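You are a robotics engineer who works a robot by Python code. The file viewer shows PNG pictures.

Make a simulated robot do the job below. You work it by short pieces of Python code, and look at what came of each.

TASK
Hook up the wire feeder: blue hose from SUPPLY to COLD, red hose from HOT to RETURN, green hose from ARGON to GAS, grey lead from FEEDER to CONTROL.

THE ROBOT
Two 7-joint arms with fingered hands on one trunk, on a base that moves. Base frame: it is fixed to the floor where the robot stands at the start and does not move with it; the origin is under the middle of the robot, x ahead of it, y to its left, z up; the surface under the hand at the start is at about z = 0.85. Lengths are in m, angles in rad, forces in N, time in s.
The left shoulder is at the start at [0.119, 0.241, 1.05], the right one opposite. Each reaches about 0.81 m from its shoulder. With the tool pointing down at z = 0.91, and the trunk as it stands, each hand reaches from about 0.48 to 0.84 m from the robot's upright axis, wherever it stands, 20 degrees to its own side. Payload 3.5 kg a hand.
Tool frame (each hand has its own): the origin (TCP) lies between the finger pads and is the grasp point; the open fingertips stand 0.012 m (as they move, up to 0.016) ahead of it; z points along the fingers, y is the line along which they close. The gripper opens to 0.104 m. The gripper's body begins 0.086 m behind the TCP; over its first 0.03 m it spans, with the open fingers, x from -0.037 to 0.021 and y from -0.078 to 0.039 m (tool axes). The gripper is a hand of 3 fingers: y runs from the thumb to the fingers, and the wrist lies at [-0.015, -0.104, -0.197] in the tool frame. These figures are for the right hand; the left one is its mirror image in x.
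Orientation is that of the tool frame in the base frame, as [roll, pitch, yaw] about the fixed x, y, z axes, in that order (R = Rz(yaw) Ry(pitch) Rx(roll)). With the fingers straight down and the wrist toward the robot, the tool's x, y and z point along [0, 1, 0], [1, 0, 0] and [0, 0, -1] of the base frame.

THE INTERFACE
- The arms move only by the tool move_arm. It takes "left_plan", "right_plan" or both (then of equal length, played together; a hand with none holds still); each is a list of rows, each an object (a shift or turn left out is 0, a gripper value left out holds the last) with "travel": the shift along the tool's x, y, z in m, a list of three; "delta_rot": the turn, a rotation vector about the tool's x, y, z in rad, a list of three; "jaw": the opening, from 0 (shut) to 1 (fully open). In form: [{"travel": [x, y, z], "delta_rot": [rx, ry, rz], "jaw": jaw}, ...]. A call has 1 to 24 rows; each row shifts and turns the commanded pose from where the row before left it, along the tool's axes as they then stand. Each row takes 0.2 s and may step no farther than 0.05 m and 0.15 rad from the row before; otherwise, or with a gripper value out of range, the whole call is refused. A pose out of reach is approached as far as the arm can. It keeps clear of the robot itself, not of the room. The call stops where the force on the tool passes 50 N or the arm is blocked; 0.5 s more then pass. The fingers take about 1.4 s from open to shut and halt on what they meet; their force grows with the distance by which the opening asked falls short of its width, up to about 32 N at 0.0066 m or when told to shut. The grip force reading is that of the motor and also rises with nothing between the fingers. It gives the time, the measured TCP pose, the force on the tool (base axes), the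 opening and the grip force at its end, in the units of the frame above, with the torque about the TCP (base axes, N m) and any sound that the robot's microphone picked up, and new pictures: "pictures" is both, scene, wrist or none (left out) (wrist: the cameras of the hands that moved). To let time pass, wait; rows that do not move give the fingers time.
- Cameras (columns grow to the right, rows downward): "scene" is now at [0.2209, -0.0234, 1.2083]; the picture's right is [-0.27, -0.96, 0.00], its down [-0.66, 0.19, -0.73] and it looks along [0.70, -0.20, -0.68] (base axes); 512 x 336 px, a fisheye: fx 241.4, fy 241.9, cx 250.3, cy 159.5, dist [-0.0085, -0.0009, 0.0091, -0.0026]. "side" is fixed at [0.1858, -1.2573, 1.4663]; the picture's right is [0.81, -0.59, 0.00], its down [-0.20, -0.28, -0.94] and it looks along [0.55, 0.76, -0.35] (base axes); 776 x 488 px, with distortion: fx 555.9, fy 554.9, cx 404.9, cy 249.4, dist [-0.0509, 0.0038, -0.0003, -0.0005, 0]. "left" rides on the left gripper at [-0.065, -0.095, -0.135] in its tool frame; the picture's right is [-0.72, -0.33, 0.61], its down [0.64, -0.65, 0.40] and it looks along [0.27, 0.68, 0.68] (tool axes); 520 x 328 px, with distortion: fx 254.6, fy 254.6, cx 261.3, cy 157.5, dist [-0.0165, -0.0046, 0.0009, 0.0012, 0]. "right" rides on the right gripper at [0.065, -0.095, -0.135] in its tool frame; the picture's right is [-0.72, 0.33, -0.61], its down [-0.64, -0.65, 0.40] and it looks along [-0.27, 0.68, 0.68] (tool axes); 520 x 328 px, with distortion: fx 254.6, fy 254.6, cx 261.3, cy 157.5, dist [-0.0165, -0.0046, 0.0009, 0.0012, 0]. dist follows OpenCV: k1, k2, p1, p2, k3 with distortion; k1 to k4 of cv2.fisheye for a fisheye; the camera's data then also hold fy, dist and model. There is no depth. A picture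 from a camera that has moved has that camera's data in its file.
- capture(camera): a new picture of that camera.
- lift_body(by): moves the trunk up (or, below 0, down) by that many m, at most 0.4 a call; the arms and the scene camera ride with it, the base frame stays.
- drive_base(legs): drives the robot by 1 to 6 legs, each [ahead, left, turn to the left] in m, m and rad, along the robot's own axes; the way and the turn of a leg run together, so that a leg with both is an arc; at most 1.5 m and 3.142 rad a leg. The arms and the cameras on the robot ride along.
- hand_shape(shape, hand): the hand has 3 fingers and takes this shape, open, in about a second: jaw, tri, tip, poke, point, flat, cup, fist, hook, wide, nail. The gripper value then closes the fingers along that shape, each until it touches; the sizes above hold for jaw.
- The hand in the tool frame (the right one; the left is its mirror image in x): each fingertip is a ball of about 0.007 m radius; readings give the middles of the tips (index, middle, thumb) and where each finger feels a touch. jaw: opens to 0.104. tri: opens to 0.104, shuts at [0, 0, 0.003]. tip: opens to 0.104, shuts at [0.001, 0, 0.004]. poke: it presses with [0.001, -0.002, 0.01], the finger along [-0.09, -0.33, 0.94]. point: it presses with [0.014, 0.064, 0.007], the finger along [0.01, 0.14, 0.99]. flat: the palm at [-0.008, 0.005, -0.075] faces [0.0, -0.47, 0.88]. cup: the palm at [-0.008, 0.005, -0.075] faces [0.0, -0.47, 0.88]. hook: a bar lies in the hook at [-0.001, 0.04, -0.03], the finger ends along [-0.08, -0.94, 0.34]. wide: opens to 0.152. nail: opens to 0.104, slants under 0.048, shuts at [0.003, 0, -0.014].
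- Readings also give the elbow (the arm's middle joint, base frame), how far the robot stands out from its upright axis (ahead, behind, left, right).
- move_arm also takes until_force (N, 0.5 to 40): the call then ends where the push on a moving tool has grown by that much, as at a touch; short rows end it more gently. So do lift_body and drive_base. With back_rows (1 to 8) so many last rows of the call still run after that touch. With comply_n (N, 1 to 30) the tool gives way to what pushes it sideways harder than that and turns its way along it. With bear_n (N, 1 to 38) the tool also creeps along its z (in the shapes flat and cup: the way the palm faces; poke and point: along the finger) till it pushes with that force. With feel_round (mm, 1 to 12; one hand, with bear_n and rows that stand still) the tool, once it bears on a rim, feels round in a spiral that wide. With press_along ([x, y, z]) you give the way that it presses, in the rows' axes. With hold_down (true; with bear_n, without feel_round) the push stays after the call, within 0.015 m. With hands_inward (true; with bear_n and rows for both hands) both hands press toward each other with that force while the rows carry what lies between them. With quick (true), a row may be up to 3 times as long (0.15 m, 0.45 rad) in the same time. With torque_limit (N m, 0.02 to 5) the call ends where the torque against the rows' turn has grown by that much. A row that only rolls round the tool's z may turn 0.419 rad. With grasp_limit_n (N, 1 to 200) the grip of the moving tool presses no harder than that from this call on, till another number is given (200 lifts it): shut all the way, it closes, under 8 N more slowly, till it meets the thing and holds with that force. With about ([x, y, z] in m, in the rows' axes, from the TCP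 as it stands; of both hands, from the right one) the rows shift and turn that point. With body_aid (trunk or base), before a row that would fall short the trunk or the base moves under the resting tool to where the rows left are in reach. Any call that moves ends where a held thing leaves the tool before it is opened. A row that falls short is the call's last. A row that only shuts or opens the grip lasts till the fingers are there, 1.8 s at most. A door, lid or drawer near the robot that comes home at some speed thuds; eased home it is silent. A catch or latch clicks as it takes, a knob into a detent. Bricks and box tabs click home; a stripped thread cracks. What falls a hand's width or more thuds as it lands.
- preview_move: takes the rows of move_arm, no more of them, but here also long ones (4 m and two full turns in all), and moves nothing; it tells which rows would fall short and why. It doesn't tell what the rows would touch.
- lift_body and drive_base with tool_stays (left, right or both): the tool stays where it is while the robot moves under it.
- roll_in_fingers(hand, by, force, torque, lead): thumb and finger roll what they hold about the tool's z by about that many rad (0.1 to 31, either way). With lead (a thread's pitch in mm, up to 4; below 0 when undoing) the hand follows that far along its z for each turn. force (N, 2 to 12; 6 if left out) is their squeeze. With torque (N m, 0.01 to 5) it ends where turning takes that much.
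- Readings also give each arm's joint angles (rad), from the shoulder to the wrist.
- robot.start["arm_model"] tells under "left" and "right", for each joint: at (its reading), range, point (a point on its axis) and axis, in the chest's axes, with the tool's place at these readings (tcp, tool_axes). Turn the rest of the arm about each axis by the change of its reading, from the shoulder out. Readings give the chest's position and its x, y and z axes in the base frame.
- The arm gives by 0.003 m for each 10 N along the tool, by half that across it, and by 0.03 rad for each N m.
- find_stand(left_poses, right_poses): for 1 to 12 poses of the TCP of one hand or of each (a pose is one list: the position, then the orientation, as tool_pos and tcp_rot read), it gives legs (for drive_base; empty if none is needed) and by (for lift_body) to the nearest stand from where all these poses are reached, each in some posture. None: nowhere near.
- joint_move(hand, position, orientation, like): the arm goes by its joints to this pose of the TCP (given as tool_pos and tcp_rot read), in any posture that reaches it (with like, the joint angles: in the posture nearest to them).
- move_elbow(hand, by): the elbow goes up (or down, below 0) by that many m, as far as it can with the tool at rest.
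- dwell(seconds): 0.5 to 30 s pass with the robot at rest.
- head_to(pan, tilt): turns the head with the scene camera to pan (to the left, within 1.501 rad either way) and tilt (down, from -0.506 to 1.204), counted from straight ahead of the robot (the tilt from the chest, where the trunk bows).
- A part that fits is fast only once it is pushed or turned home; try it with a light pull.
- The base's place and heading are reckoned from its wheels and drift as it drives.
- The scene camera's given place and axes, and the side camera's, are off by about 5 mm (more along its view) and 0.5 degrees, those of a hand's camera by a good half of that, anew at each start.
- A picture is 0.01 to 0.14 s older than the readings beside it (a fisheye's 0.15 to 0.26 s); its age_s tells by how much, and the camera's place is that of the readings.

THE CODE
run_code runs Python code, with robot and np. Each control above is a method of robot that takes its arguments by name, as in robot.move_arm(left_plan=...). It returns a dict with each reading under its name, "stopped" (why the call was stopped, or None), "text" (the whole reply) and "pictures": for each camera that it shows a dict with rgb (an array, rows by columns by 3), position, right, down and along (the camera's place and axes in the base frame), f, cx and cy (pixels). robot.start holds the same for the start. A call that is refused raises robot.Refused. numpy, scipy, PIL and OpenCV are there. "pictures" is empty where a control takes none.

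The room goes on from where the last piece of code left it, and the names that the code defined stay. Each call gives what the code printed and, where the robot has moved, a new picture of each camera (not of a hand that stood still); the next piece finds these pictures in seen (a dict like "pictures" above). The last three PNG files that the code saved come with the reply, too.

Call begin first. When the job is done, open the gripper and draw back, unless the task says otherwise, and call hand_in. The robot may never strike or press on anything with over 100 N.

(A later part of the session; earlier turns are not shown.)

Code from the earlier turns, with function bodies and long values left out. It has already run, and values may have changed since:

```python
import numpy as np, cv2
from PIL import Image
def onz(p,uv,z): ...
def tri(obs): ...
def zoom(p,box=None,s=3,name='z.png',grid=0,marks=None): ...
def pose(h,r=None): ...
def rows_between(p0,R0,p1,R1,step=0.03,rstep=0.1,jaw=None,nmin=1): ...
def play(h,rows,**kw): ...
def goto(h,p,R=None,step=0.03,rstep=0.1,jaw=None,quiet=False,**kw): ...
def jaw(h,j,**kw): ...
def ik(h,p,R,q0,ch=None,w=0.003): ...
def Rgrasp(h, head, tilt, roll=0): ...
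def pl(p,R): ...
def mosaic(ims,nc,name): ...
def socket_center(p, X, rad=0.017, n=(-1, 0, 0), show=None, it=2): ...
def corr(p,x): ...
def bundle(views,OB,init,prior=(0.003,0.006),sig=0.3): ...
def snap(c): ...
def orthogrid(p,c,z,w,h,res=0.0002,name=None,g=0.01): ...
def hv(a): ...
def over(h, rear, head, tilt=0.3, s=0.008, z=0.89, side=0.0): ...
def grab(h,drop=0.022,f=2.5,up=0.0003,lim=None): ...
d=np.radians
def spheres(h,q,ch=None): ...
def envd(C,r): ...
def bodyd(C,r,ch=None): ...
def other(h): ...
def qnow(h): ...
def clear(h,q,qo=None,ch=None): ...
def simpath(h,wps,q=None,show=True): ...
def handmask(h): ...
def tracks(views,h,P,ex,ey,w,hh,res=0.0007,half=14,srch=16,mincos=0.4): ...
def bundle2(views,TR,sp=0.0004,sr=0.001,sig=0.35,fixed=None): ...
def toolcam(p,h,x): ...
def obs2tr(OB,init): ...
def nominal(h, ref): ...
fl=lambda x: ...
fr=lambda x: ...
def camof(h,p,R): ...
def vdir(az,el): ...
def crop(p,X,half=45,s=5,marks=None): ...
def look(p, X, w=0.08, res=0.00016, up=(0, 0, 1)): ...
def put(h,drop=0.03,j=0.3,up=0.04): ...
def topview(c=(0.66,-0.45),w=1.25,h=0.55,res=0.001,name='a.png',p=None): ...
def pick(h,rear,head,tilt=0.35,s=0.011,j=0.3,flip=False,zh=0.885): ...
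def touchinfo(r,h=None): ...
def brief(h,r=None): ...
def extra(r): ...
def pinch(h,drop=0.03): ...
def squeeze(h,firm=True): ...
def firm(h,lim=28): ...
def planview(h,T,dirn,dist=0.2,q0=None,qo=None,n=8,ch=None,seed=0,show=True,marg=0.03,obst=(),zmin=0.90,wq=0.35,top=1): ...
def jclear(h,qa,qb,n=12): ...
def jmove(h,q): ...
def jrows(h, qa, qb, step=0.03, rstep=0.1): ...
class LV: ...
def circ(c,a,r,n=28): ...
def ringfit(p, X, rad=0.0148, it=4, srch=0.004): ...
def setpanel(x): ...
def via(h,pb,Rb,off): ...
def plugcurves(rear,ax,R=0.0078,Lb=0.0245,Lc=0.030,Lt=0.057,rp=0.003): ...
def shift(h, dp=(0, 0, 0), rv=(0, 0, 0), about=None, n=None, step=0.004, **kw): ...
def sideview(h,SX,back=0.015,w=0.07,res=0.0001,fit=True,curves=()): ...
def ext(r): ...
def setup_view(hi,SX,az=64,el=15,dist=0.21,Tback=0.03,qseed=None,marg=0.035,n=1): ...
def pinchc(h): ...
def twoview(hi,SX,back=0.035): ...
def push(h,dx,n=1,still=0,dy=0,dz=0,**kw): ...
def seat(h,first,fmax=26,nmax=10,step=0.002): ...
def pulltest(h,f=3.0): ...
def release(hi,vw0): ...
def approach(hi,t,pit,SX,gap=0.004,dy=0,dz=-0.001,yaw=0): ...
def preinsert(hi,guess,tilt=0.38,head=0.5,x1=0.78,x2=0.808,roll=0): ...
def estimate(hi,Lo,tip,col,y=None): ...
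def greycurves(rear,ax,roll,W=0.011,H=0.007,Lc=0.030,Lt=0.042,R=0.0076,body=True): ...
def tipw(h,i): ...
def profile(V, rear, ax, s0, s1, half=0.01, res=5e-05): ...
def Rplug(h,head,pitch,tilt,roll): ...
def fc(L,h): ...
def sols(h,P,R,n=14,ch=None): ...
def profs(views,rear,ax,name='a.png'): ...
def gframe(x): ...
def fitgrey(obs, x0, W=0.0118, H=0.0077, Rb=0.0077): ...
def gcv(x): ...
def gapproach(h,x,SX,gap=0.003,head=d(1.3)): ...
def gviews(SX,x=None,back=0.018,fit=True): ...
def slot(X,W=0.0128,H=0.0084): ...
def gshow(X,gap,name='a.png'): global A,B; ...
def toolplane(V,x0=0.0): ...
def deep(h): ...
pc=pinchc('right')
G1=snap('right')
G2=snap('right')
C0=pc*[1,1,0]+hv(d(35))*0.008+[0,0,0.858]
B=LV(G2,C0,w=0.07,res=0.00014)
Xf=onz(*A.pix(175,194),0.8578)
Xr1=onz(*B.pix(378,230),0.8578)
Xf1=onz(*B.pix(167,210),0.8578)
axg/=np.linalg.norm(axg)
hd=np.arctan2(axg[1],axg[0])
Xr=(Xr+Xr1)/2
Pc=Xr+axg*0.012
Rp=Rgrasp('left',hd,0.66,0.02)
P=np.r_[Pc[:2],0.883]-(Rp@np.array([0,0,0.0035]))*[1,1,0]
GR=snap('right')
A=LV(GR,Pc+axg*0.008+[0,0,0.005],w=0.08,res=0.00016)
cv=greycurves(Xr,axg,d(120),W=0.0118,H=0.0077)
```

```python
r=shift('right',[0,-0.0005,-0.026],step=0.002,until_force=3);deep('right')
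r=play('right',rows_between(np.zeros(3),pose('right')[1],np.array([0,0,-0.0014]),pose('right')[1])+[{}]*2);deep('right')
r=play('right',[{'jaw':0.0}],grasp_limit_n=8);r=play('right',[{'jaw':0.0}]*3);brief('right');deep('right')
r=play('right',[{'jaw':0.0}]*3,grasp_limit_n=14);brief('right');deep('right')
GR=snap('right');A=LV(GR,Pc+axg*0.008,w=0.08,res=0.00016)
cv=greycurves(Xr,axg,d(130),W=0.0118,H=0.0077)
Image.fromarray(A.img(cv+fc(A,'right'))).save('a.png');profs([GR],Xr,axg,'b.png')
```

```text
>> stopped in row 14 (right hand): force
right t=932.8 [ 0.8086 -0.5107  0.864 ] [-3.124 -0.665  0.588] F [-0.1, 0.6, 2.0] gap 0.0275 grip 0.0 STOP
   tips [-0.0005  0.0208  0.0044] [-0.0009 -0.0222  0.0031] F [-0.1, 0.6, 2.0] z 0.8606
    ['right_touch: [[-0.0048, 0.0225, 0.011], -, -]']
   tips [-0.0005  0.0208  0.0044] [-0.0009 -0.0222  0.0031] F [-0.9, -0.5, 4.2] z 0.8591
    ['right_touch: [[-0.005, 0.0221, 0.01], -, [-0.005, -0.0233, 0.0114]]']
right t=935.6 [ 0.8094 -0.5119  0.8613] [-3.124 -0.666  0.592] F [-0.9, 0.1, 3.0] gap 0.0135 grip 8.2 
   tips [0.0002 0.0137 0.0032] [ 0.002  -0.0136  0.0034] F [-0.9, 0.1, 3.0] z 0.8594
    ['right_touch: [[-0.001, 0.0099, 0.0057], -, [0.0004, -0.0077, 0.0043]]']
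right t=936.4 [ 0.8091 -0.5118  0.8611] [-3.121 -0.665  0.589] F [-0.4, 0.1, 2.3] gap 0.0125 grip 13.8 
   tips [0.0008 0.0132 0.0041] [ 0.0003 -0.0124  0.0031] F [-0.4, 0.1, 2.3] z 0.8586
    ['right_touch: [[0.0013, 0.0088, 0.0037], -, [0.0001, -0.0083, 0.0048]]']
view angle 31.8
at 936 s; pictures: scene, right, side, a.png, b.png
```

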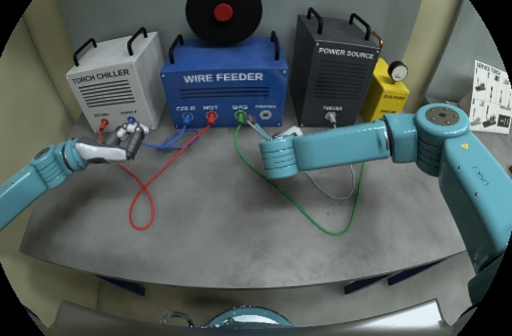

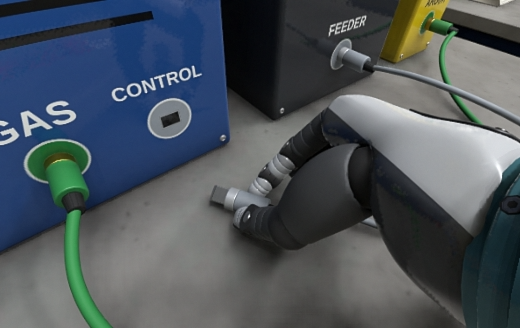

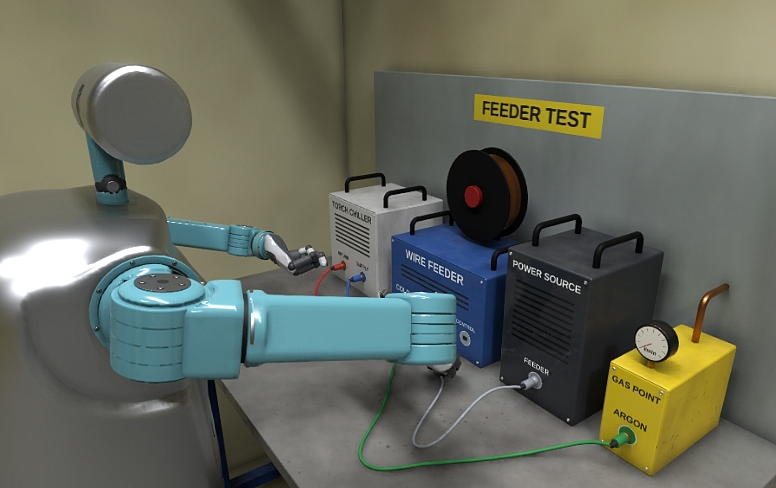

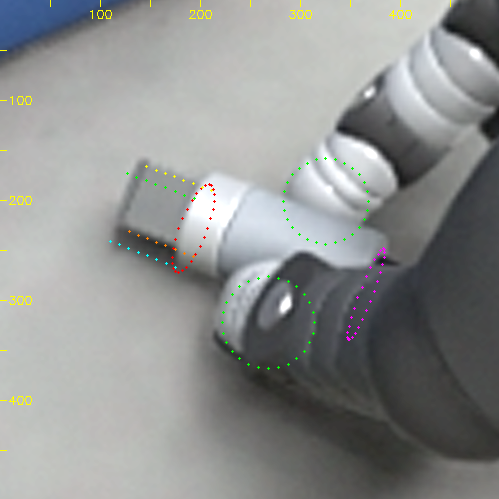

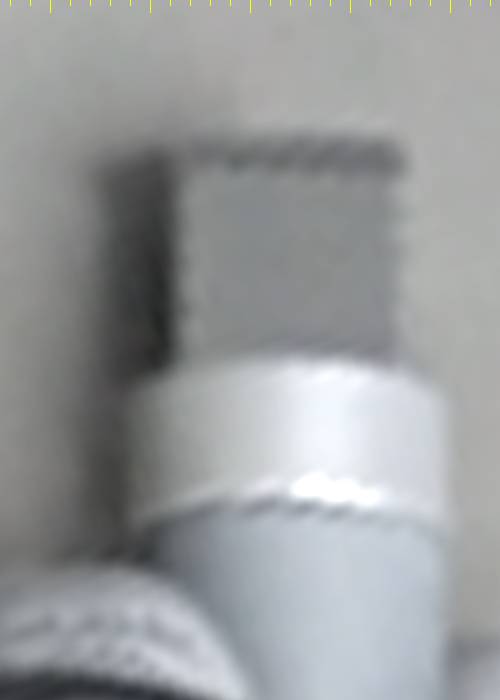

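```python
r=shift('right',[0,0,0.012],step=0.003);deep('right')
r=play('right',[{'jaw':0.0}]*2);deep('right');brief('right')
if r['right_grip_force']<9: firm('right',26)
Rt=Rgrasp('left',d(1.3),0.66,0.57)
r=goto('right',[0.812,-0.503,0.885],Rgrasp('left',d(18),0.66,0.3),step=0.005,rstep=0.05);deep('right')
if not r['stopped']:
    r=goto('right',[0.818,-0.492,0.903],Rt,step=0.005,rstep=0.05);deep('right')
GR=snap('right');pc=pinchc('right')
u=ringfit(GR,[0.881,-0.49,0.899],rad=0.0155,srch=0.006);u=ringfit(GR,u[1],rad=0.0155);print(u);SX=u[1]
A=LV(GR,pc+[0.022,0,0.0],w=0.1,res=0.00016,hh=0.07)
cv=greycurves(pc-hv(d(1.3))*0.012,hv(d(1.3)),0,W=0.0113,H=0.0077)
Image.fromarray(A.img(cv)).save('a.png')
p_,R_=pose('right');qf,_=ik('right',p_+[0.046,0,0],R_,qnow('right'));print(qf.round(2),envd(*spheres('right',qf))[:7].round(3))
for dist in (0.22,0.26):
    p,R,q=planview('left',SX-[0.02,0,0],vdir(64,15),dist,q0=np.array([1.0,0.55,-1.15,1.6,-0.5,0.2,-0.5]),qo=qf,n=2,marg=0.035,wq=0.3,zmin=0.915)
    print(np.round(clear('left',q),3),spheres('left',q)[0][5].round(3))
```

```text
right t=937.5 [ 0.8073 -0.5114  0.8726] [-3.124 -0.664  0.592] F [-0.8, 0.4, -0.4] gap 0.012 grip 6.4 
   tips [0.0011 0.0141 0.0034] [ 0.     -0.0123  0.0025] F [-0.8, 0.4, -0.4] z 0.8706
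    ['right_touch: [[0.0015, 0.0095, 0.0047], -, [-0.0002, -0.0058, 0.0037]]']
   tips [0.0011 0.0141 0.0034] [ 0.     -0.0123  0.0025] F [-0.1, 0.2, 0.4] z 0.8705
    ['right_touch: [[0.0021, 0.0087, 0.0045], -, [0.0004, -0.0057, 0.0028]]']
right t=938.0 [ 0.8074 -0.5116  0.8725] [-3.121 -0.665  0.588] F [-0.1, 0.2, 0.4] gap 0.012 grip 6.3 
   firm 12.2 gap 0.0116 tips [0.001, 0.0127, 0.0044] [0.0006, -0.0125, 0.0036]
    ['right_touch: [[-0.0002, 0.009, 0.0037], -, [-0.0001, -0.0068, 0.004]]']
right t=940.8 [ 0.8141 -0.5029  0.8844] [-2.768 -0.623  0.09 ] F [0.2, -0.2, 0.0] gap 0.0112 grip 11.9 
   tips [0.001  0.0127 0.0044] [ 0.0006 -0.0125  0.0036] F [0.2, -0.2, 0.0] z 0.8818
    ['right_touch: [[0.0001, 0.0084, 0.0041], -, [0.0002, -0.0073, 0.0044]]']
right t=942.8 [ 0.818  -0.4924  0.9043] [-2.46  -0.543 -0.375] F [0.4, 0.5, -0.4] gap 0.0112 grip 11.8 
   tips [0.001  0.0127 0.0044] [ 0.0006 -0.0125  0.0036] F [0.4, 0.5, -0.4] z 0.9020
    ['right_touch: [[0.0002, 0.0092, 0.0037], -, [0.0001, -0.0067, 0.0034]]']
(array([175.9938, 182.2056]), array([ 0.881 , -0.4897,  0.8985]), 0.015257635025975063, 58)
[ 1.48  0.2  -1.59  1.28 -2.31  1.39 -0.  ] [0.002 0.016 0.048 0.075 0.103 0.027 0.068]
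view 1.5 q [ 0.94  0.62 -0.99  1.57 -0.24  0.37 -0.22] tcp [ 0.833 -0.4    1.05 ] dist 0.251 az 64 el 12 pix [442.  57.] clear [0.039 0.034 0.212]
[0.039 0.054 0.212] [ 0.751 -0.273  0.956]
view 0.1 q [ 1.04  0.68 -1.12  1.67 -0.39  0.17 -0.18] tcp [ 0.832 -0.397  1.04 ] dist 0.268 az 64 el 14 pix [382.  58.] clear [0.04  0.035 0.217]
[0.04  0.052 0.217] [ 0.745 -0.261  0.966]
at 943 s; pictures: scene, right, side, a.png
```

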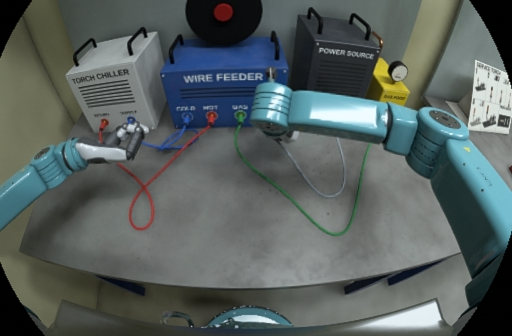

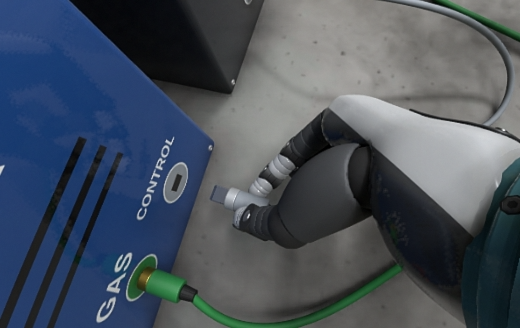

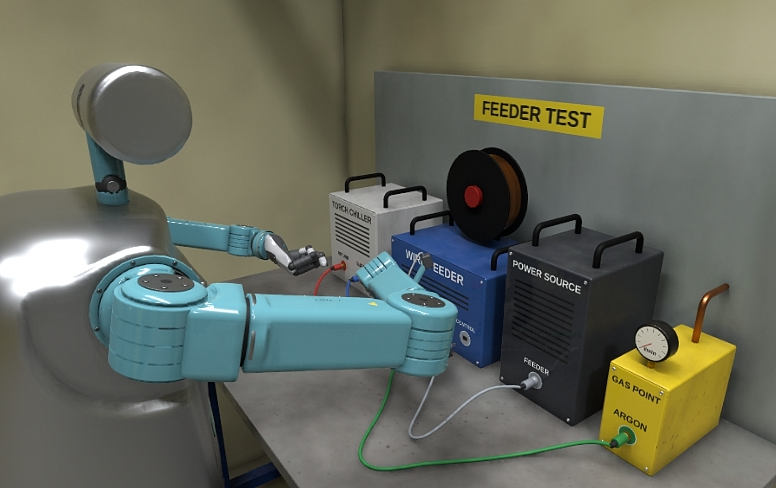

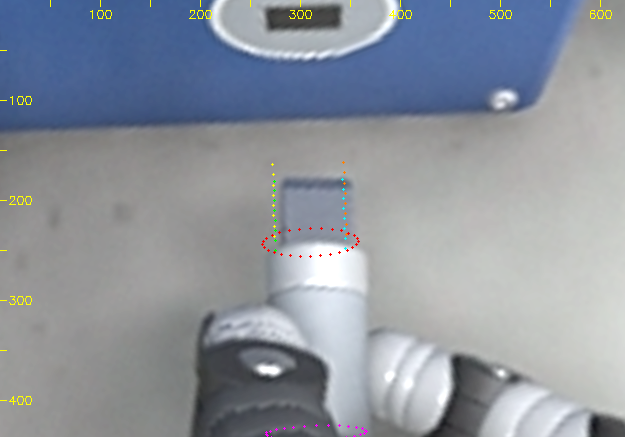

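```python
vw=(p,R,q);p0=p+[-0.07,0.10,0.02];q0,e=ik('left',p0,R,q);vw0=(p0,R,q0);c=jclear('left',qnow('left'),q0);print(c,jclear('left',q0,q))
if c.min()>0.04:
    jmove('left',q0);goto('left',p,R,step=0.02)
    shift('right',[0.012,0,-0.002],step=0.004)
    GL=snap('left');GR=snap('right');pc=pinchc('right')
    u=ringfit(GR,SX,rad=0.0155);u2=ringfit(GL,SX,rad=0.0155,srch=0.006);u2=ringfit(GL,u2[1],rad=0.0155);print(u,u2)
    SX,res=tri([(GR,u[0]),(GL,u2[0])]);print(SX,res,pc)
    A=LV(GR,SX-[0.025,0,0],w=0.075,res=0.00012,hh=0.075);B=LV(GL,SX-[0.025,0,0],w=0.085,res=0.00012,hh=0.075)
    Image.fromarray(np.hstack([A.img(),B.img()])).save('a.png');print(A.W)
```

```text
[0.107 0.122 0.234] [0.04  0.052 0.217]
left t=944.1 [ 0.7629 -0.2974  1.0595] [-0.246 -1.484  3.029] F [0.7, 0.0, -0.5] gap 0.0959 grip 0.0 
   q [0.796, 1.052, -0.895, 1.963, -0.258, 0.276, -0.234]
left t=946.0 [ 0.8316 -0.3956  1.04  ] [-0.33  -1.487  3.111] F [0.2, 0.0, -1.0] gap 0.0959 grip 0.1 
right t=947.1 [ 0.8285 -0.4916  0.9032] [-2.461 -0.543 -0.375] F [0.7, 0.1, 0.2] gap 0.0112 grip 12.2 
(array([189.1995, 185.8946]), array([ 0.881 , -0.4896,  0.9012]), 0.01518011507268754, 50) (array([394.7324,  74.8583]), array([ 0.881 , -0.4908,  0.898 ]), 0.014904370864972573, 53)
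[ 0.8816 -0.4898  0.8985] [ 0.9 -0.   0.5  1.1] [ 0.8316 -0.4902  0.9009]
625
at 947 s; pictures: scene, right, left, side, a.png
```

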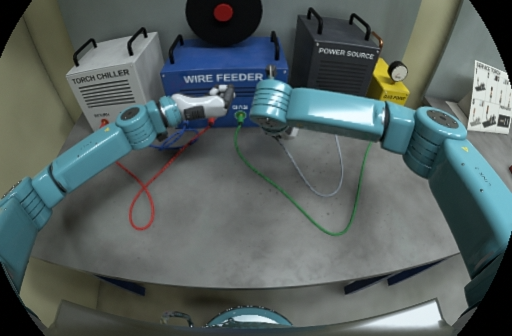

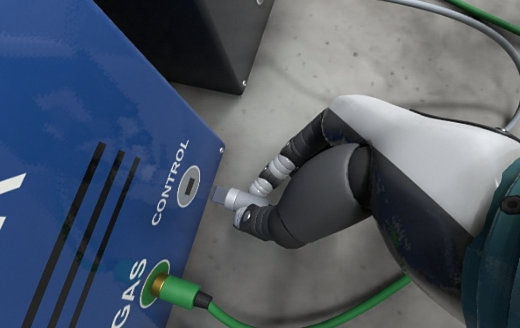

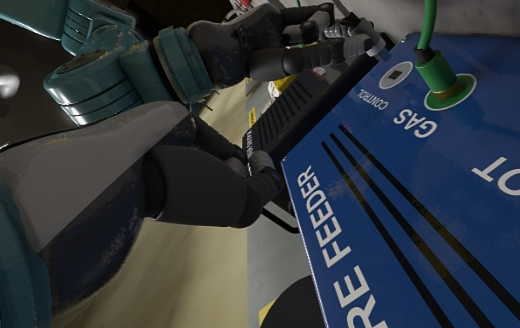

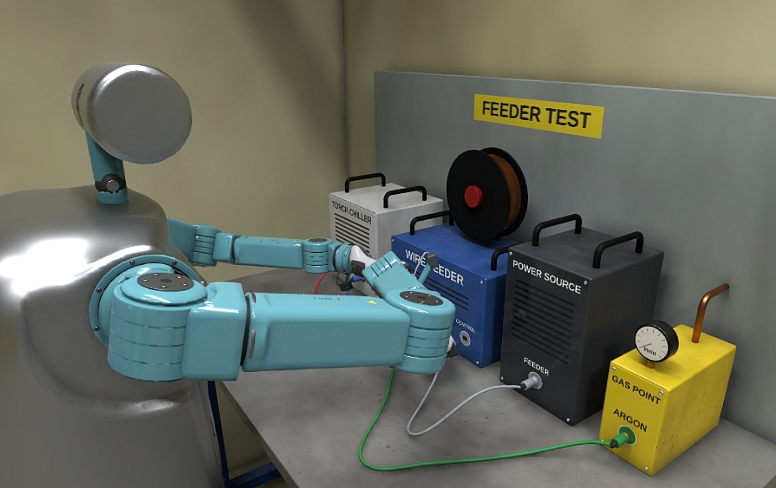

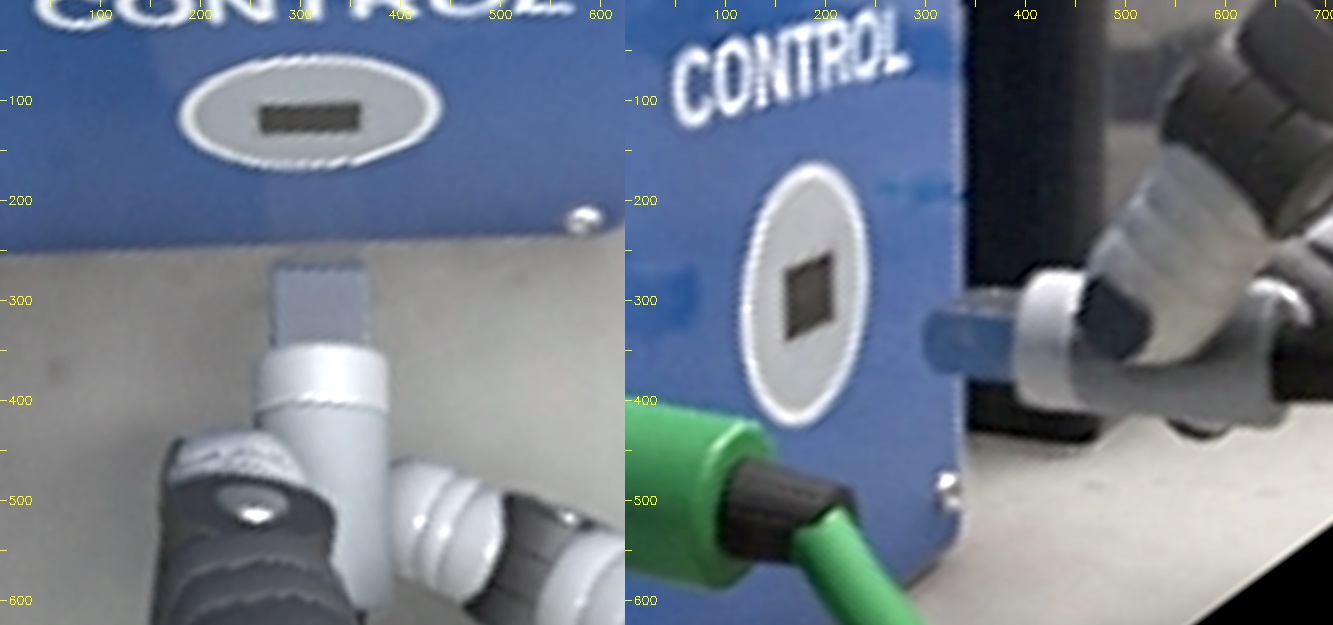

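```python
obs=[(A,'c',(256,365)),(A,'c',(256,410)),(A,'c',(388,365)),(A,'c',(389,450)),(A,'c',(392,595)),(A,(1,1),(272,272)),(A,(1,1),(274,335)),(A,(-1,1),(366,272)),(A,(-1,1),(369,335)),(A,('r',0),(321,342)),
(B,'c',(430,268)),(B,'c',(645,280)),(B,'c',(425,408)),(B,'c',(520,414)),(B,'c',(630,425)),(B,(1,1),(314,309)),(B,(1,1),(386,313)),(B,(1,-1),(318,373)),(B,(1,-1),(385,379)),(B,(-1,1),(348,286)),(B,(-1,1),(395,288)),(B,('r',0),(389,340))]
xg=fitgrey(obs,np.r_[pc+[0.018,0,-0.002],0,0,0],W=0.0113)
XS,res=tri([A.pix(310,118),B.pix(184,296)]);print(XS,res)
O,Rm=gframe(xg);t=O+Rm[:,0]*0.012;print(t,XS-t)
Image.fromarray(np.hstack([A.img(gcv(xg)+slot(XS)),B.img(gcv(xg)+slot(XS))])).save('b.png')
```

```text
collar [ 0.8502 -0.4909  0.8963] head/pitch/roll [ 0.6 -1.7 -1.5] res [ 0.2  0.2  0.3  0.1 -0.1  0.1 -0.1  0.1 -0.1  0.8  0.4  0.8  0.8  0.4  0.4 -0.  -0.3  0.2  0.1 -0.  -0.2  1. ]
[ 0.8814 -0.4898  0.8984] [ 1.1 -0.   0.5  1.3]
[ 0.8621 -0.4908  0.8959] [0.0192 0.0009 0.0025]
at 947 s; pictures: b.png
```

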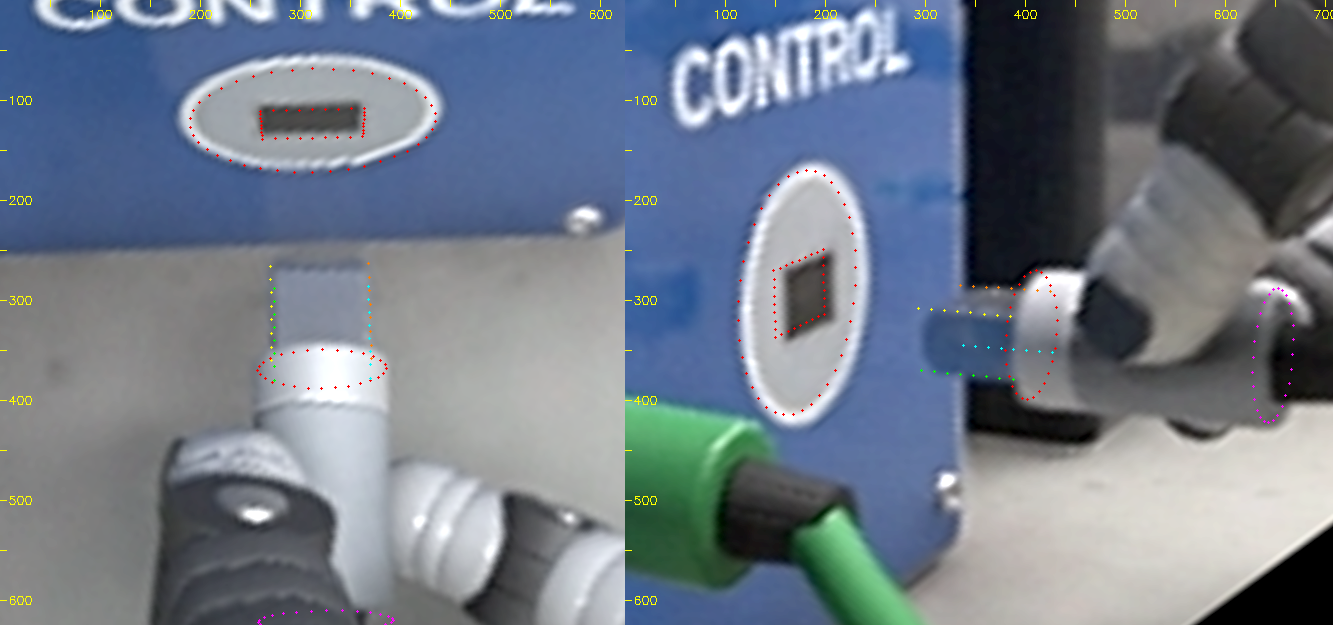

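```python
gapproach('right',xg,XS,gap=0.0025)
def gshow2(X,name='a.png'):
    global A,B
    GL=snap('left');GR=snap('right')
    A=LV(GR,X-[0.012,0,0],w=0.045,res=0.00008,hh=0.05);B=LV(GL,X-[0.012,0,0],w=0.056,res=0.00008,hh=0.05)
    out=[]
    for L,V in((A,GR),(B,GL)):
        Xv=ringfit(V,X,rad=0.0153,srch=0.003)[1];cv=gcv(np.r_[Xv-hv(d(1.3))*0.012,d(1.3),0,0])[2:]+slot(Xv,0.0122,0.0082)
        out.append(L.img(cv))
    Image.fromarray(np.hstack(out)).save(name)
gshow2(XS)
```

```text
move [0.0167 0.0009 0.0025] [ 1.5079 -1.6757  0.6549]
right t=947.7 [ 0.8317 -0.4934  0.9039] [-2.42  -0.556 -0.385] F [-0.5, 0.0, -0.3] gap 0.0111 grip 11.4 
right t=949.4 [ 0.8463 -0.4929  0.9033] [-2.416 -0.563 -0.389] F [-0.2, 0.6, 0.7] gap 0.0111 grip 11.8
at 949 s; pictures: scene, right, side, a.png
```

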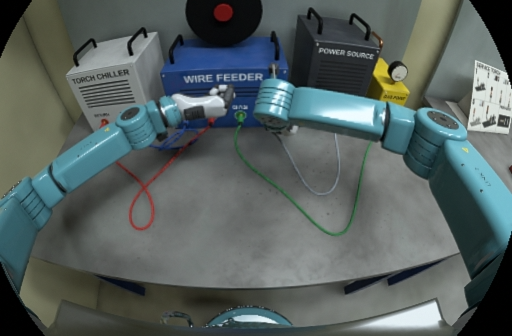

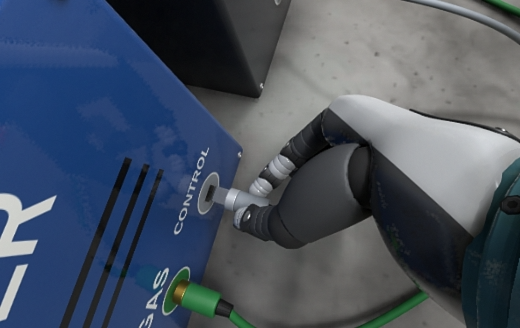

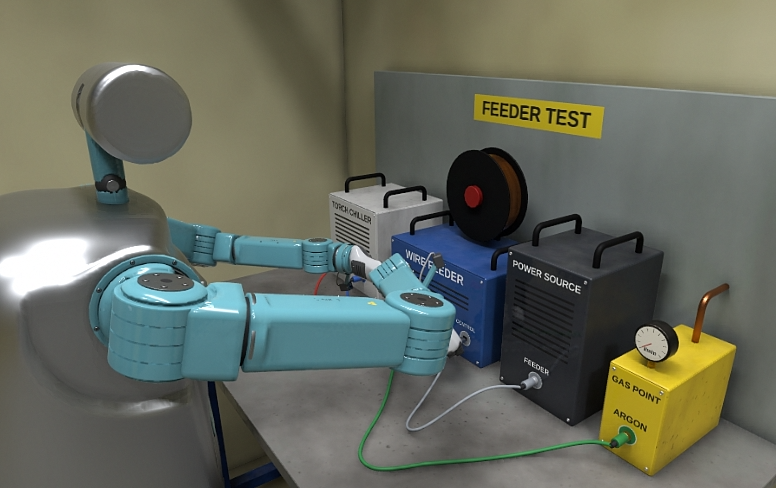

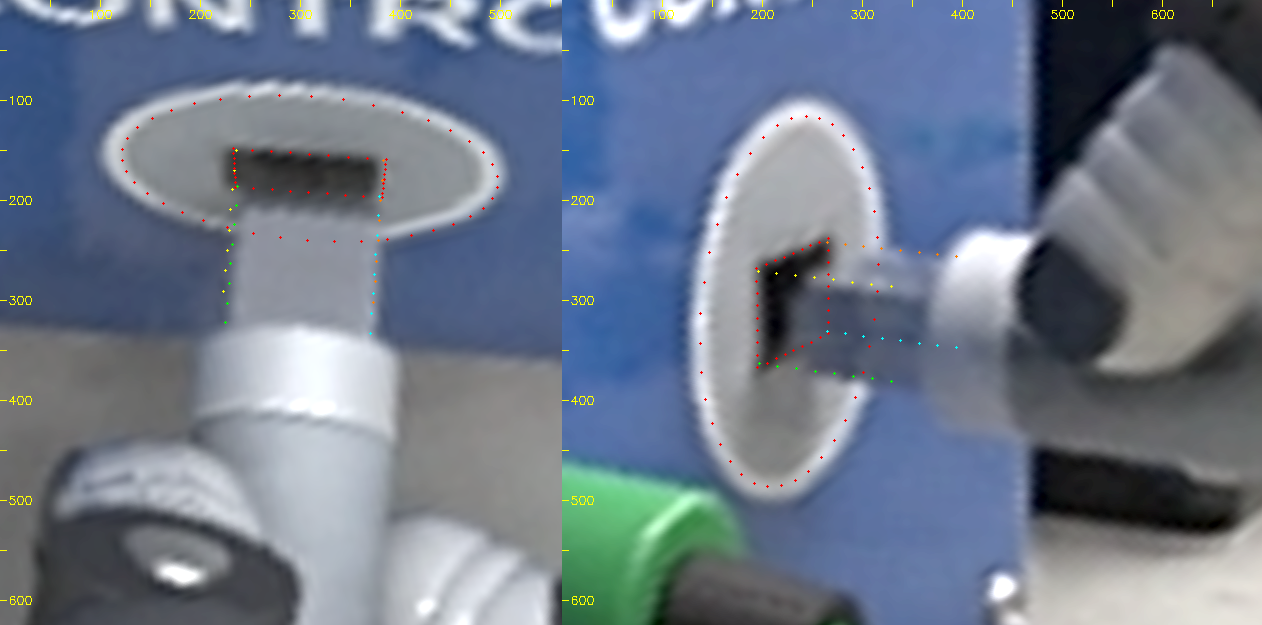

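```python
shift('right',[0,0.0006,0.0003])
r=shift('right',hv(d(1.3))*0.0065,step=0.0007,until_force=2.0);deep('right')
gshow2(XS)
```

```text
right t=949.9 [ 0.846  -0.4926  0.9047] [-2.416 -0.563 -0.389] F [1.1, -0.1, 0.1] gap 0.0111 grip 11.4 
   >> stopped in row 9 (right hand): force
right t=952.2 [ 0.8497 -0.4909  0.904 ] [-2.416 -0.563 -0.389] F [0.2, -0.2, 0.7] gap 0.0111 grip 15.9 STOP
   tips [0.0003 0.0138 0.0038] [ 0.0006 -0.0114  0.0026] F [0.2, -0.2, 0.7] z 0.9015
    ['right_touch: [[0.0003, 0.0089, 0.0036], -, [0.0004, -0.0061, 0.0047]]']
at 952 s; pictures: scene, right, side, a.png
```

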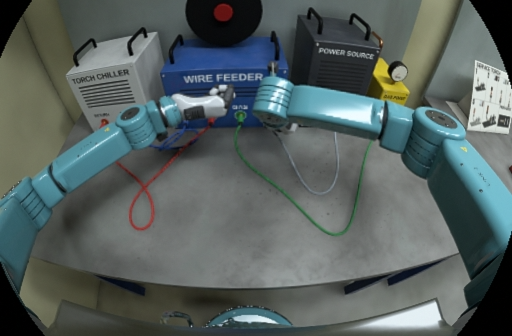

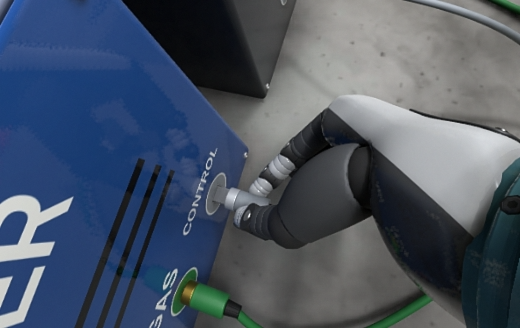

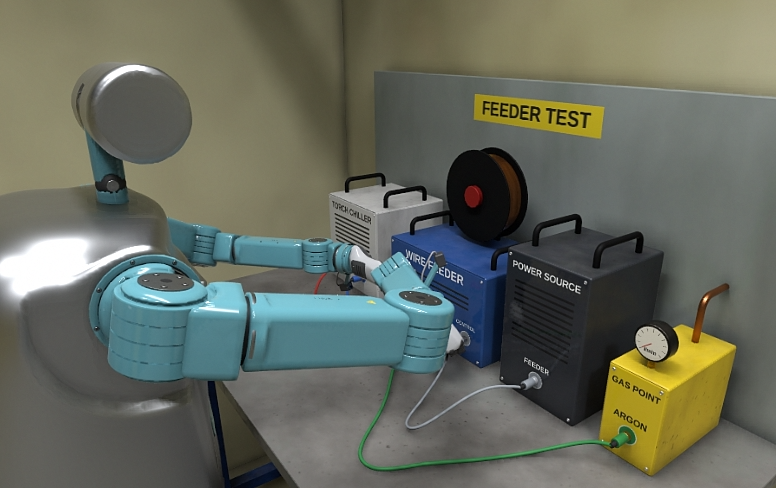

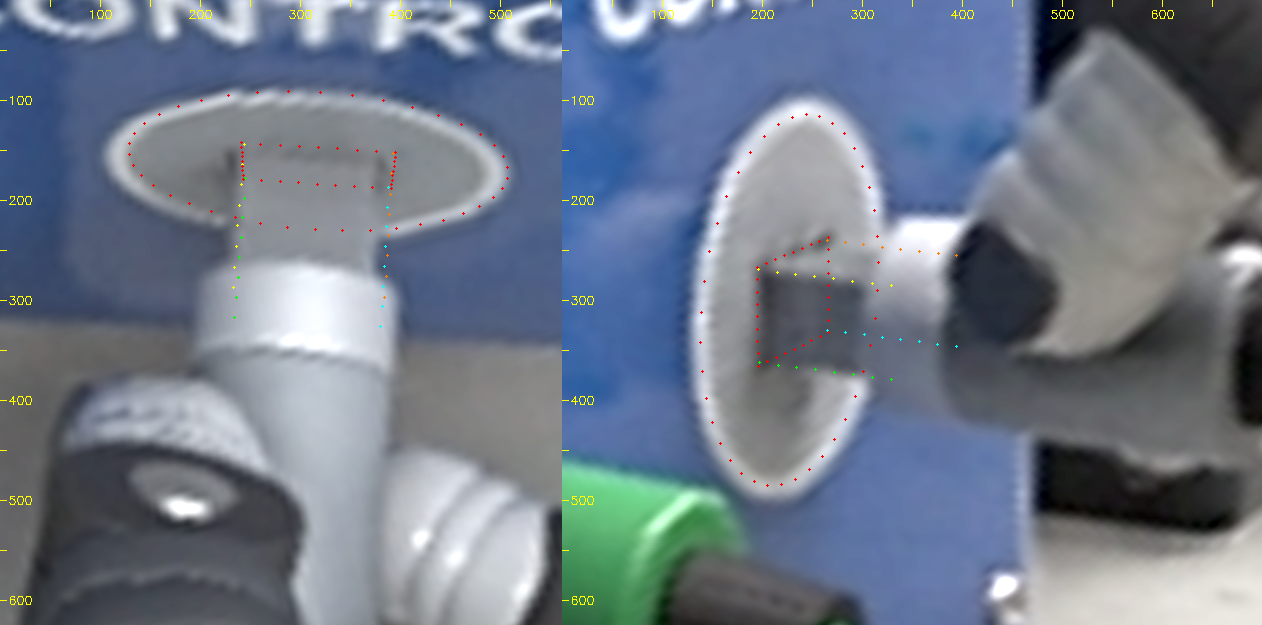

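```python
sn=False
for i in range(14):
    r=push('right',0.0015,n=2);brief('right');print('   M',r['right_moment'])
    sn=bool(ext(r))
    if sn or r['stopped'] or r['right_contact_force'][0]<-20 or np.abs(r['right_moment']).max()>0.4: break
print(sn);gshow2(XS);print(A.p['position'])
```

```text
right t=952.8 [ 0.8499 -0.4909  0.9036] [-2.416 -0.563 -0.389] F [-1.4, -0.2, 0.5] gap 0.0111 grip 11.5 
   M [-0.01, -0.01, 0.01]
right t=953.6 [ 0.8507 -0.492   0.9039] [-2.419 -0.562 -0.389] F [-4.8, -0.7, -0.2] gap 0.011 grip 26.8 
   M [0.01, 0.04, -0.01]
right t=954.2 [ 0.8522 -0.4913  0.9021] [-2.418 -0.561 -0.387] F [-5.5, -2.0, -0.5] gap 0.01 grip 26.1 
   M [-0.03, 0.04, -0.03]
right t=954.9 [ 0.8543 -0.4918  0.9033] [-2.42  -0.563 -0.387] F [-3.7, -1.5, -0.9] gap 0.0099 grip 26.2 
   M [-0.07, 0.06, -0.05]
right t=955.5 [ 0.8536 -0.4913  0.905 ] [-2.421 -0.563 -0.387] F [-7.2, -1.3, 0.3] gap 0.0099 grip 25.5 
   M [-0.03, 0.05, -0.01]
right t=956.1 [ 0.8543 -0.4917  0.9033] [-2.419 -0.562 -0.387] F [-9.0, -2.5, -0.1] gap 0.0099 grip 25.7 
   M [-0.02, 0.04, -0.07]
right t=956.6 [ 0.8566 -0.4912  0.9025] [-2.421 -0.56  -0.385] F [-10.4, -4.2, 0.5] gap 0.0099 grip 25.5 
   M [-0.07, 0.05, -0.04]
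right t=957.2 [ 0.8578 -0.4904  0.9035] [-2.421 -0.56  -0.385] F [-13.9, -2.8, 2.1] gap 0.0103 grip 25.8 
   M [-0.1, 0.03, 0.0]
right t=957.9 [ 0.8569 -0.49    0.9026] [-2.422 -0.559 -0.383] F [-15.2, -1.9, 1.2] gap 0.0104 grip 26.2 
   M [-0.05, 0.07, -0.03]
   >> heard: snap
right t=958.8 [ 0.8605 -0.4914  0.9035] [-2.421 -0.56  -0.385] F [-10.9, -1.8, 0.7] gap 0.0104 grip 26.0 
   M [-0.07, 0.02, -0.03]
True
[ 0.8242 -0.4936  1.08  ]
at 959 s; pictures: scene, right, side, a.png
```

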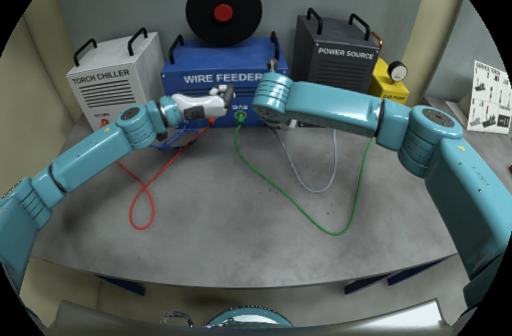

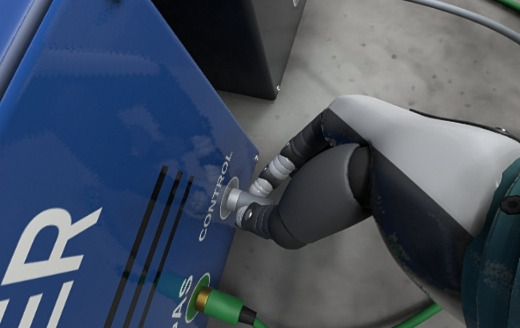

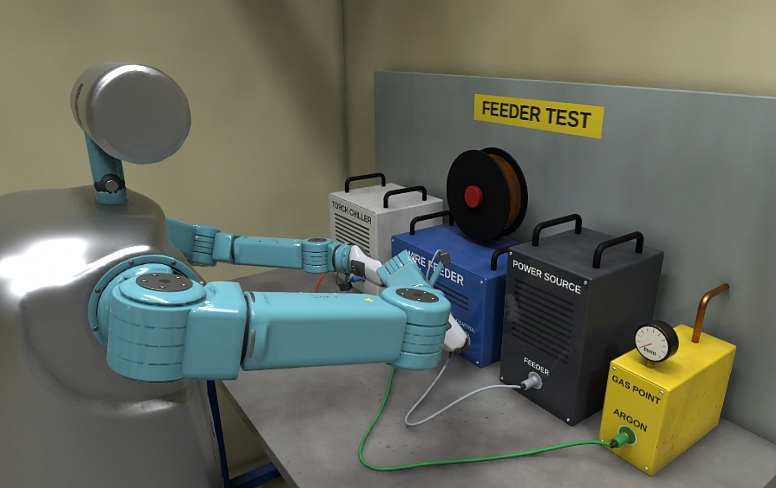

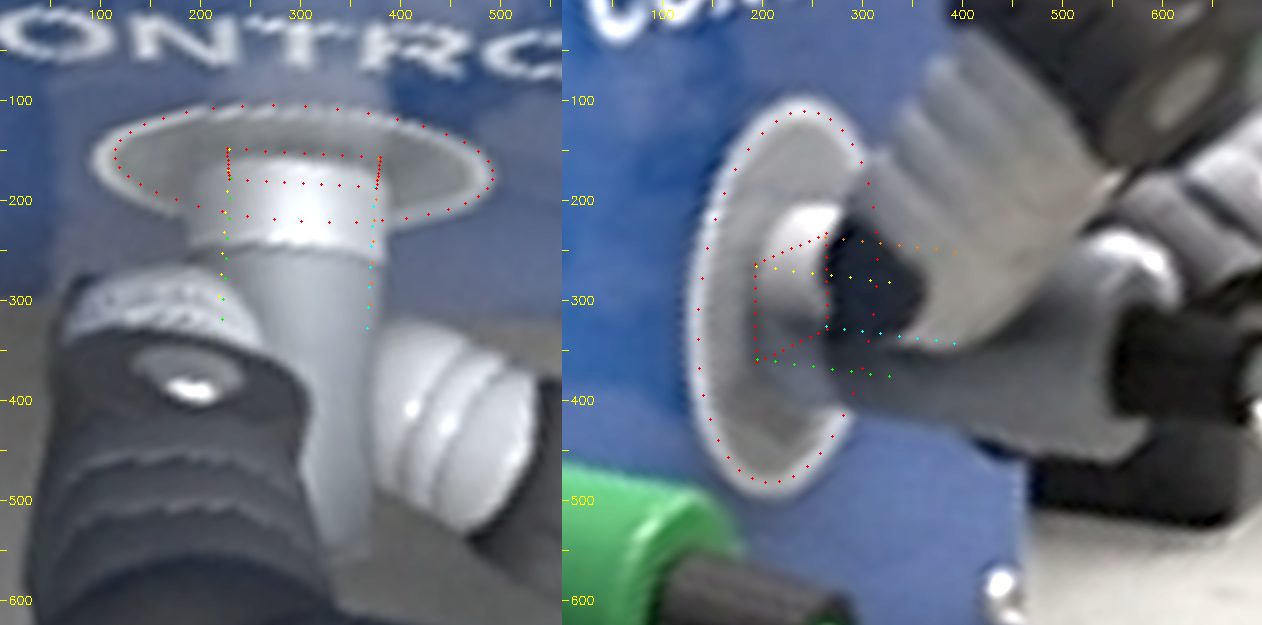

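```python
ok=pulltest('right');print(ok)
if ok:
    push('right',0.001);jaw('right',0.3)
    goto('left',*vw0[:2],step=0.025)
    r=shift('right',[-0.02,-0.025,0.04],step=0.008,until_force=4)
    if not r['stopped']: shift('right',[-0.06,-0.04,0.05],step=0.015)
```

```text
right t=962.7 [ 0.8586 -0.4915  0.9033] [-2.417 -0.566 -0.389] F [3.1, -1.6, 0.6] gap 0.0097 grip 25.9 
True
right t=964.6 [ 0.8581 -0.4918  0.9034] [-2.416 -0.563 -0.388] F [0.0, 0.6, -0.1] gap 0.0317 grip 0.0 
left t=966.1 [ 0.762  -0.2986  1.0597] [-0.337 -1.489  3.116] F [-0.2, 0.4, 0.1] gap 0.0959 grip 0.0 
right t=968.6 [ 0.8389 -0.5176  0.9434] [-2.416 -0.563 -0.388] F [-0.3, 0.0, -0.2] gap 0.0306 grip 0.0 
right t=970.2 [ 0.7793 -0.5571  0.9953] [-2.416 -0.565 -0.389] F [-0.1, -0.4, -0.7] gap 0.0306 grip 0.0
at 970 s; pictures: scene, right, left, side
```

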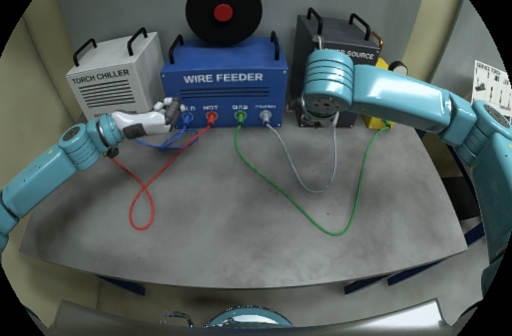

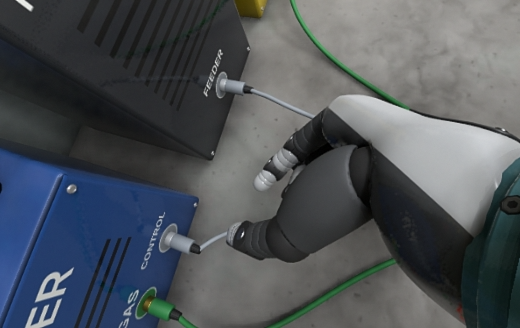

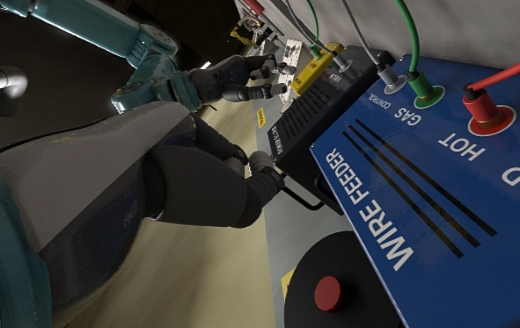

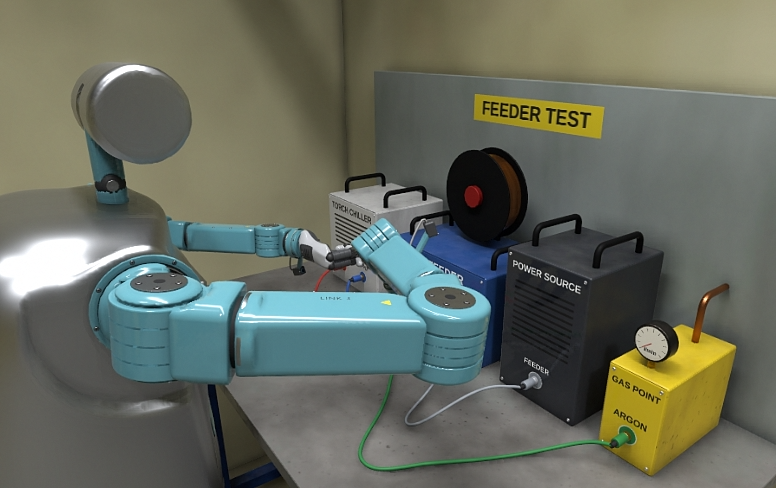

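```python
GR1=snap('right');GL1=snap('left')
p_,R_=pose('right');simpath('right',[(p_+[-0.03,-0.17,0.02],R_)])
goto('right',p_+[-0.03,-0.17,0.02],step=0.025);GR2=snap('right')
p_,R_=pose('left');simpath('left',[(p_+[-0.02,0.10,0.0],R_),(p_+[-0.02,0.27,0.0],R_)])
goto('left',p_+[-0.02,0.10,0.0],step=0.025);GL2=snap('left')
goto('left',p_+[-0.02,0.27,0.0],step=0.025);GL3=snap('left')
zoom(GR2,s=1.5,name='a.png');Image.fromarray(np.vstack([zoom(GL2,s=1.5,name=None),zoom(GL3,s=1.5,name=None)])).save('b.png')
ims=[LV(V,np.array(X)-[0.012,0,0],w=0.07,res=0.0002).img(ticks=False) for V,X in[(GR1,[0.881,-0.42,0.899]),(GR1,[0.881,-0.49,0.899]),(GR1,[0.885,-0.682,0.899]),(GR2,[0.89,-0.872,0.899])]]
Image.fromarray(np.hstack(ims)).save('c.png')
```

```text
q [ 1.61  1.15 -1.46  2.18 -2.14  1.46 -0.13] err 0.0000 clear env/arm/body [0.102 0.251 0.175]
right t=972.1 [ 0.7499 -0.7264  1.0157] [-2.417 -0.564 -0.386] F [-0.3, 0.1, -0.9] gap 0.0306 grip 0.0 
  q [ 0.55  1.27 -0.66  1.89 -0.05  0.57 -0.37] err 0.0000 clear env/arm/body [0.111 0.412 0.248]
  q [ 0.57  1.34 -0.61  1.33 -0.02  1.16 -0.32] err 0.0000 clear env/arm/body [0.112 0.499 0.304]
left t=973.6 [ 0.7423 -0.1982  1.0593] [-0.337 -1.489  3.116] F [0.4, 0.4, 0.3] gap 0.0959 grip 0.0 
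left t=975.5 [ 0.7436 -0.0263  1.0583] [-0.333 -1.49   3.107] F [0.2, -0.2, -0.1] gap 0.0959 grip 0.1
at 976 s; pictures: scene, right, left, side, a.png, b.png, c.png
```

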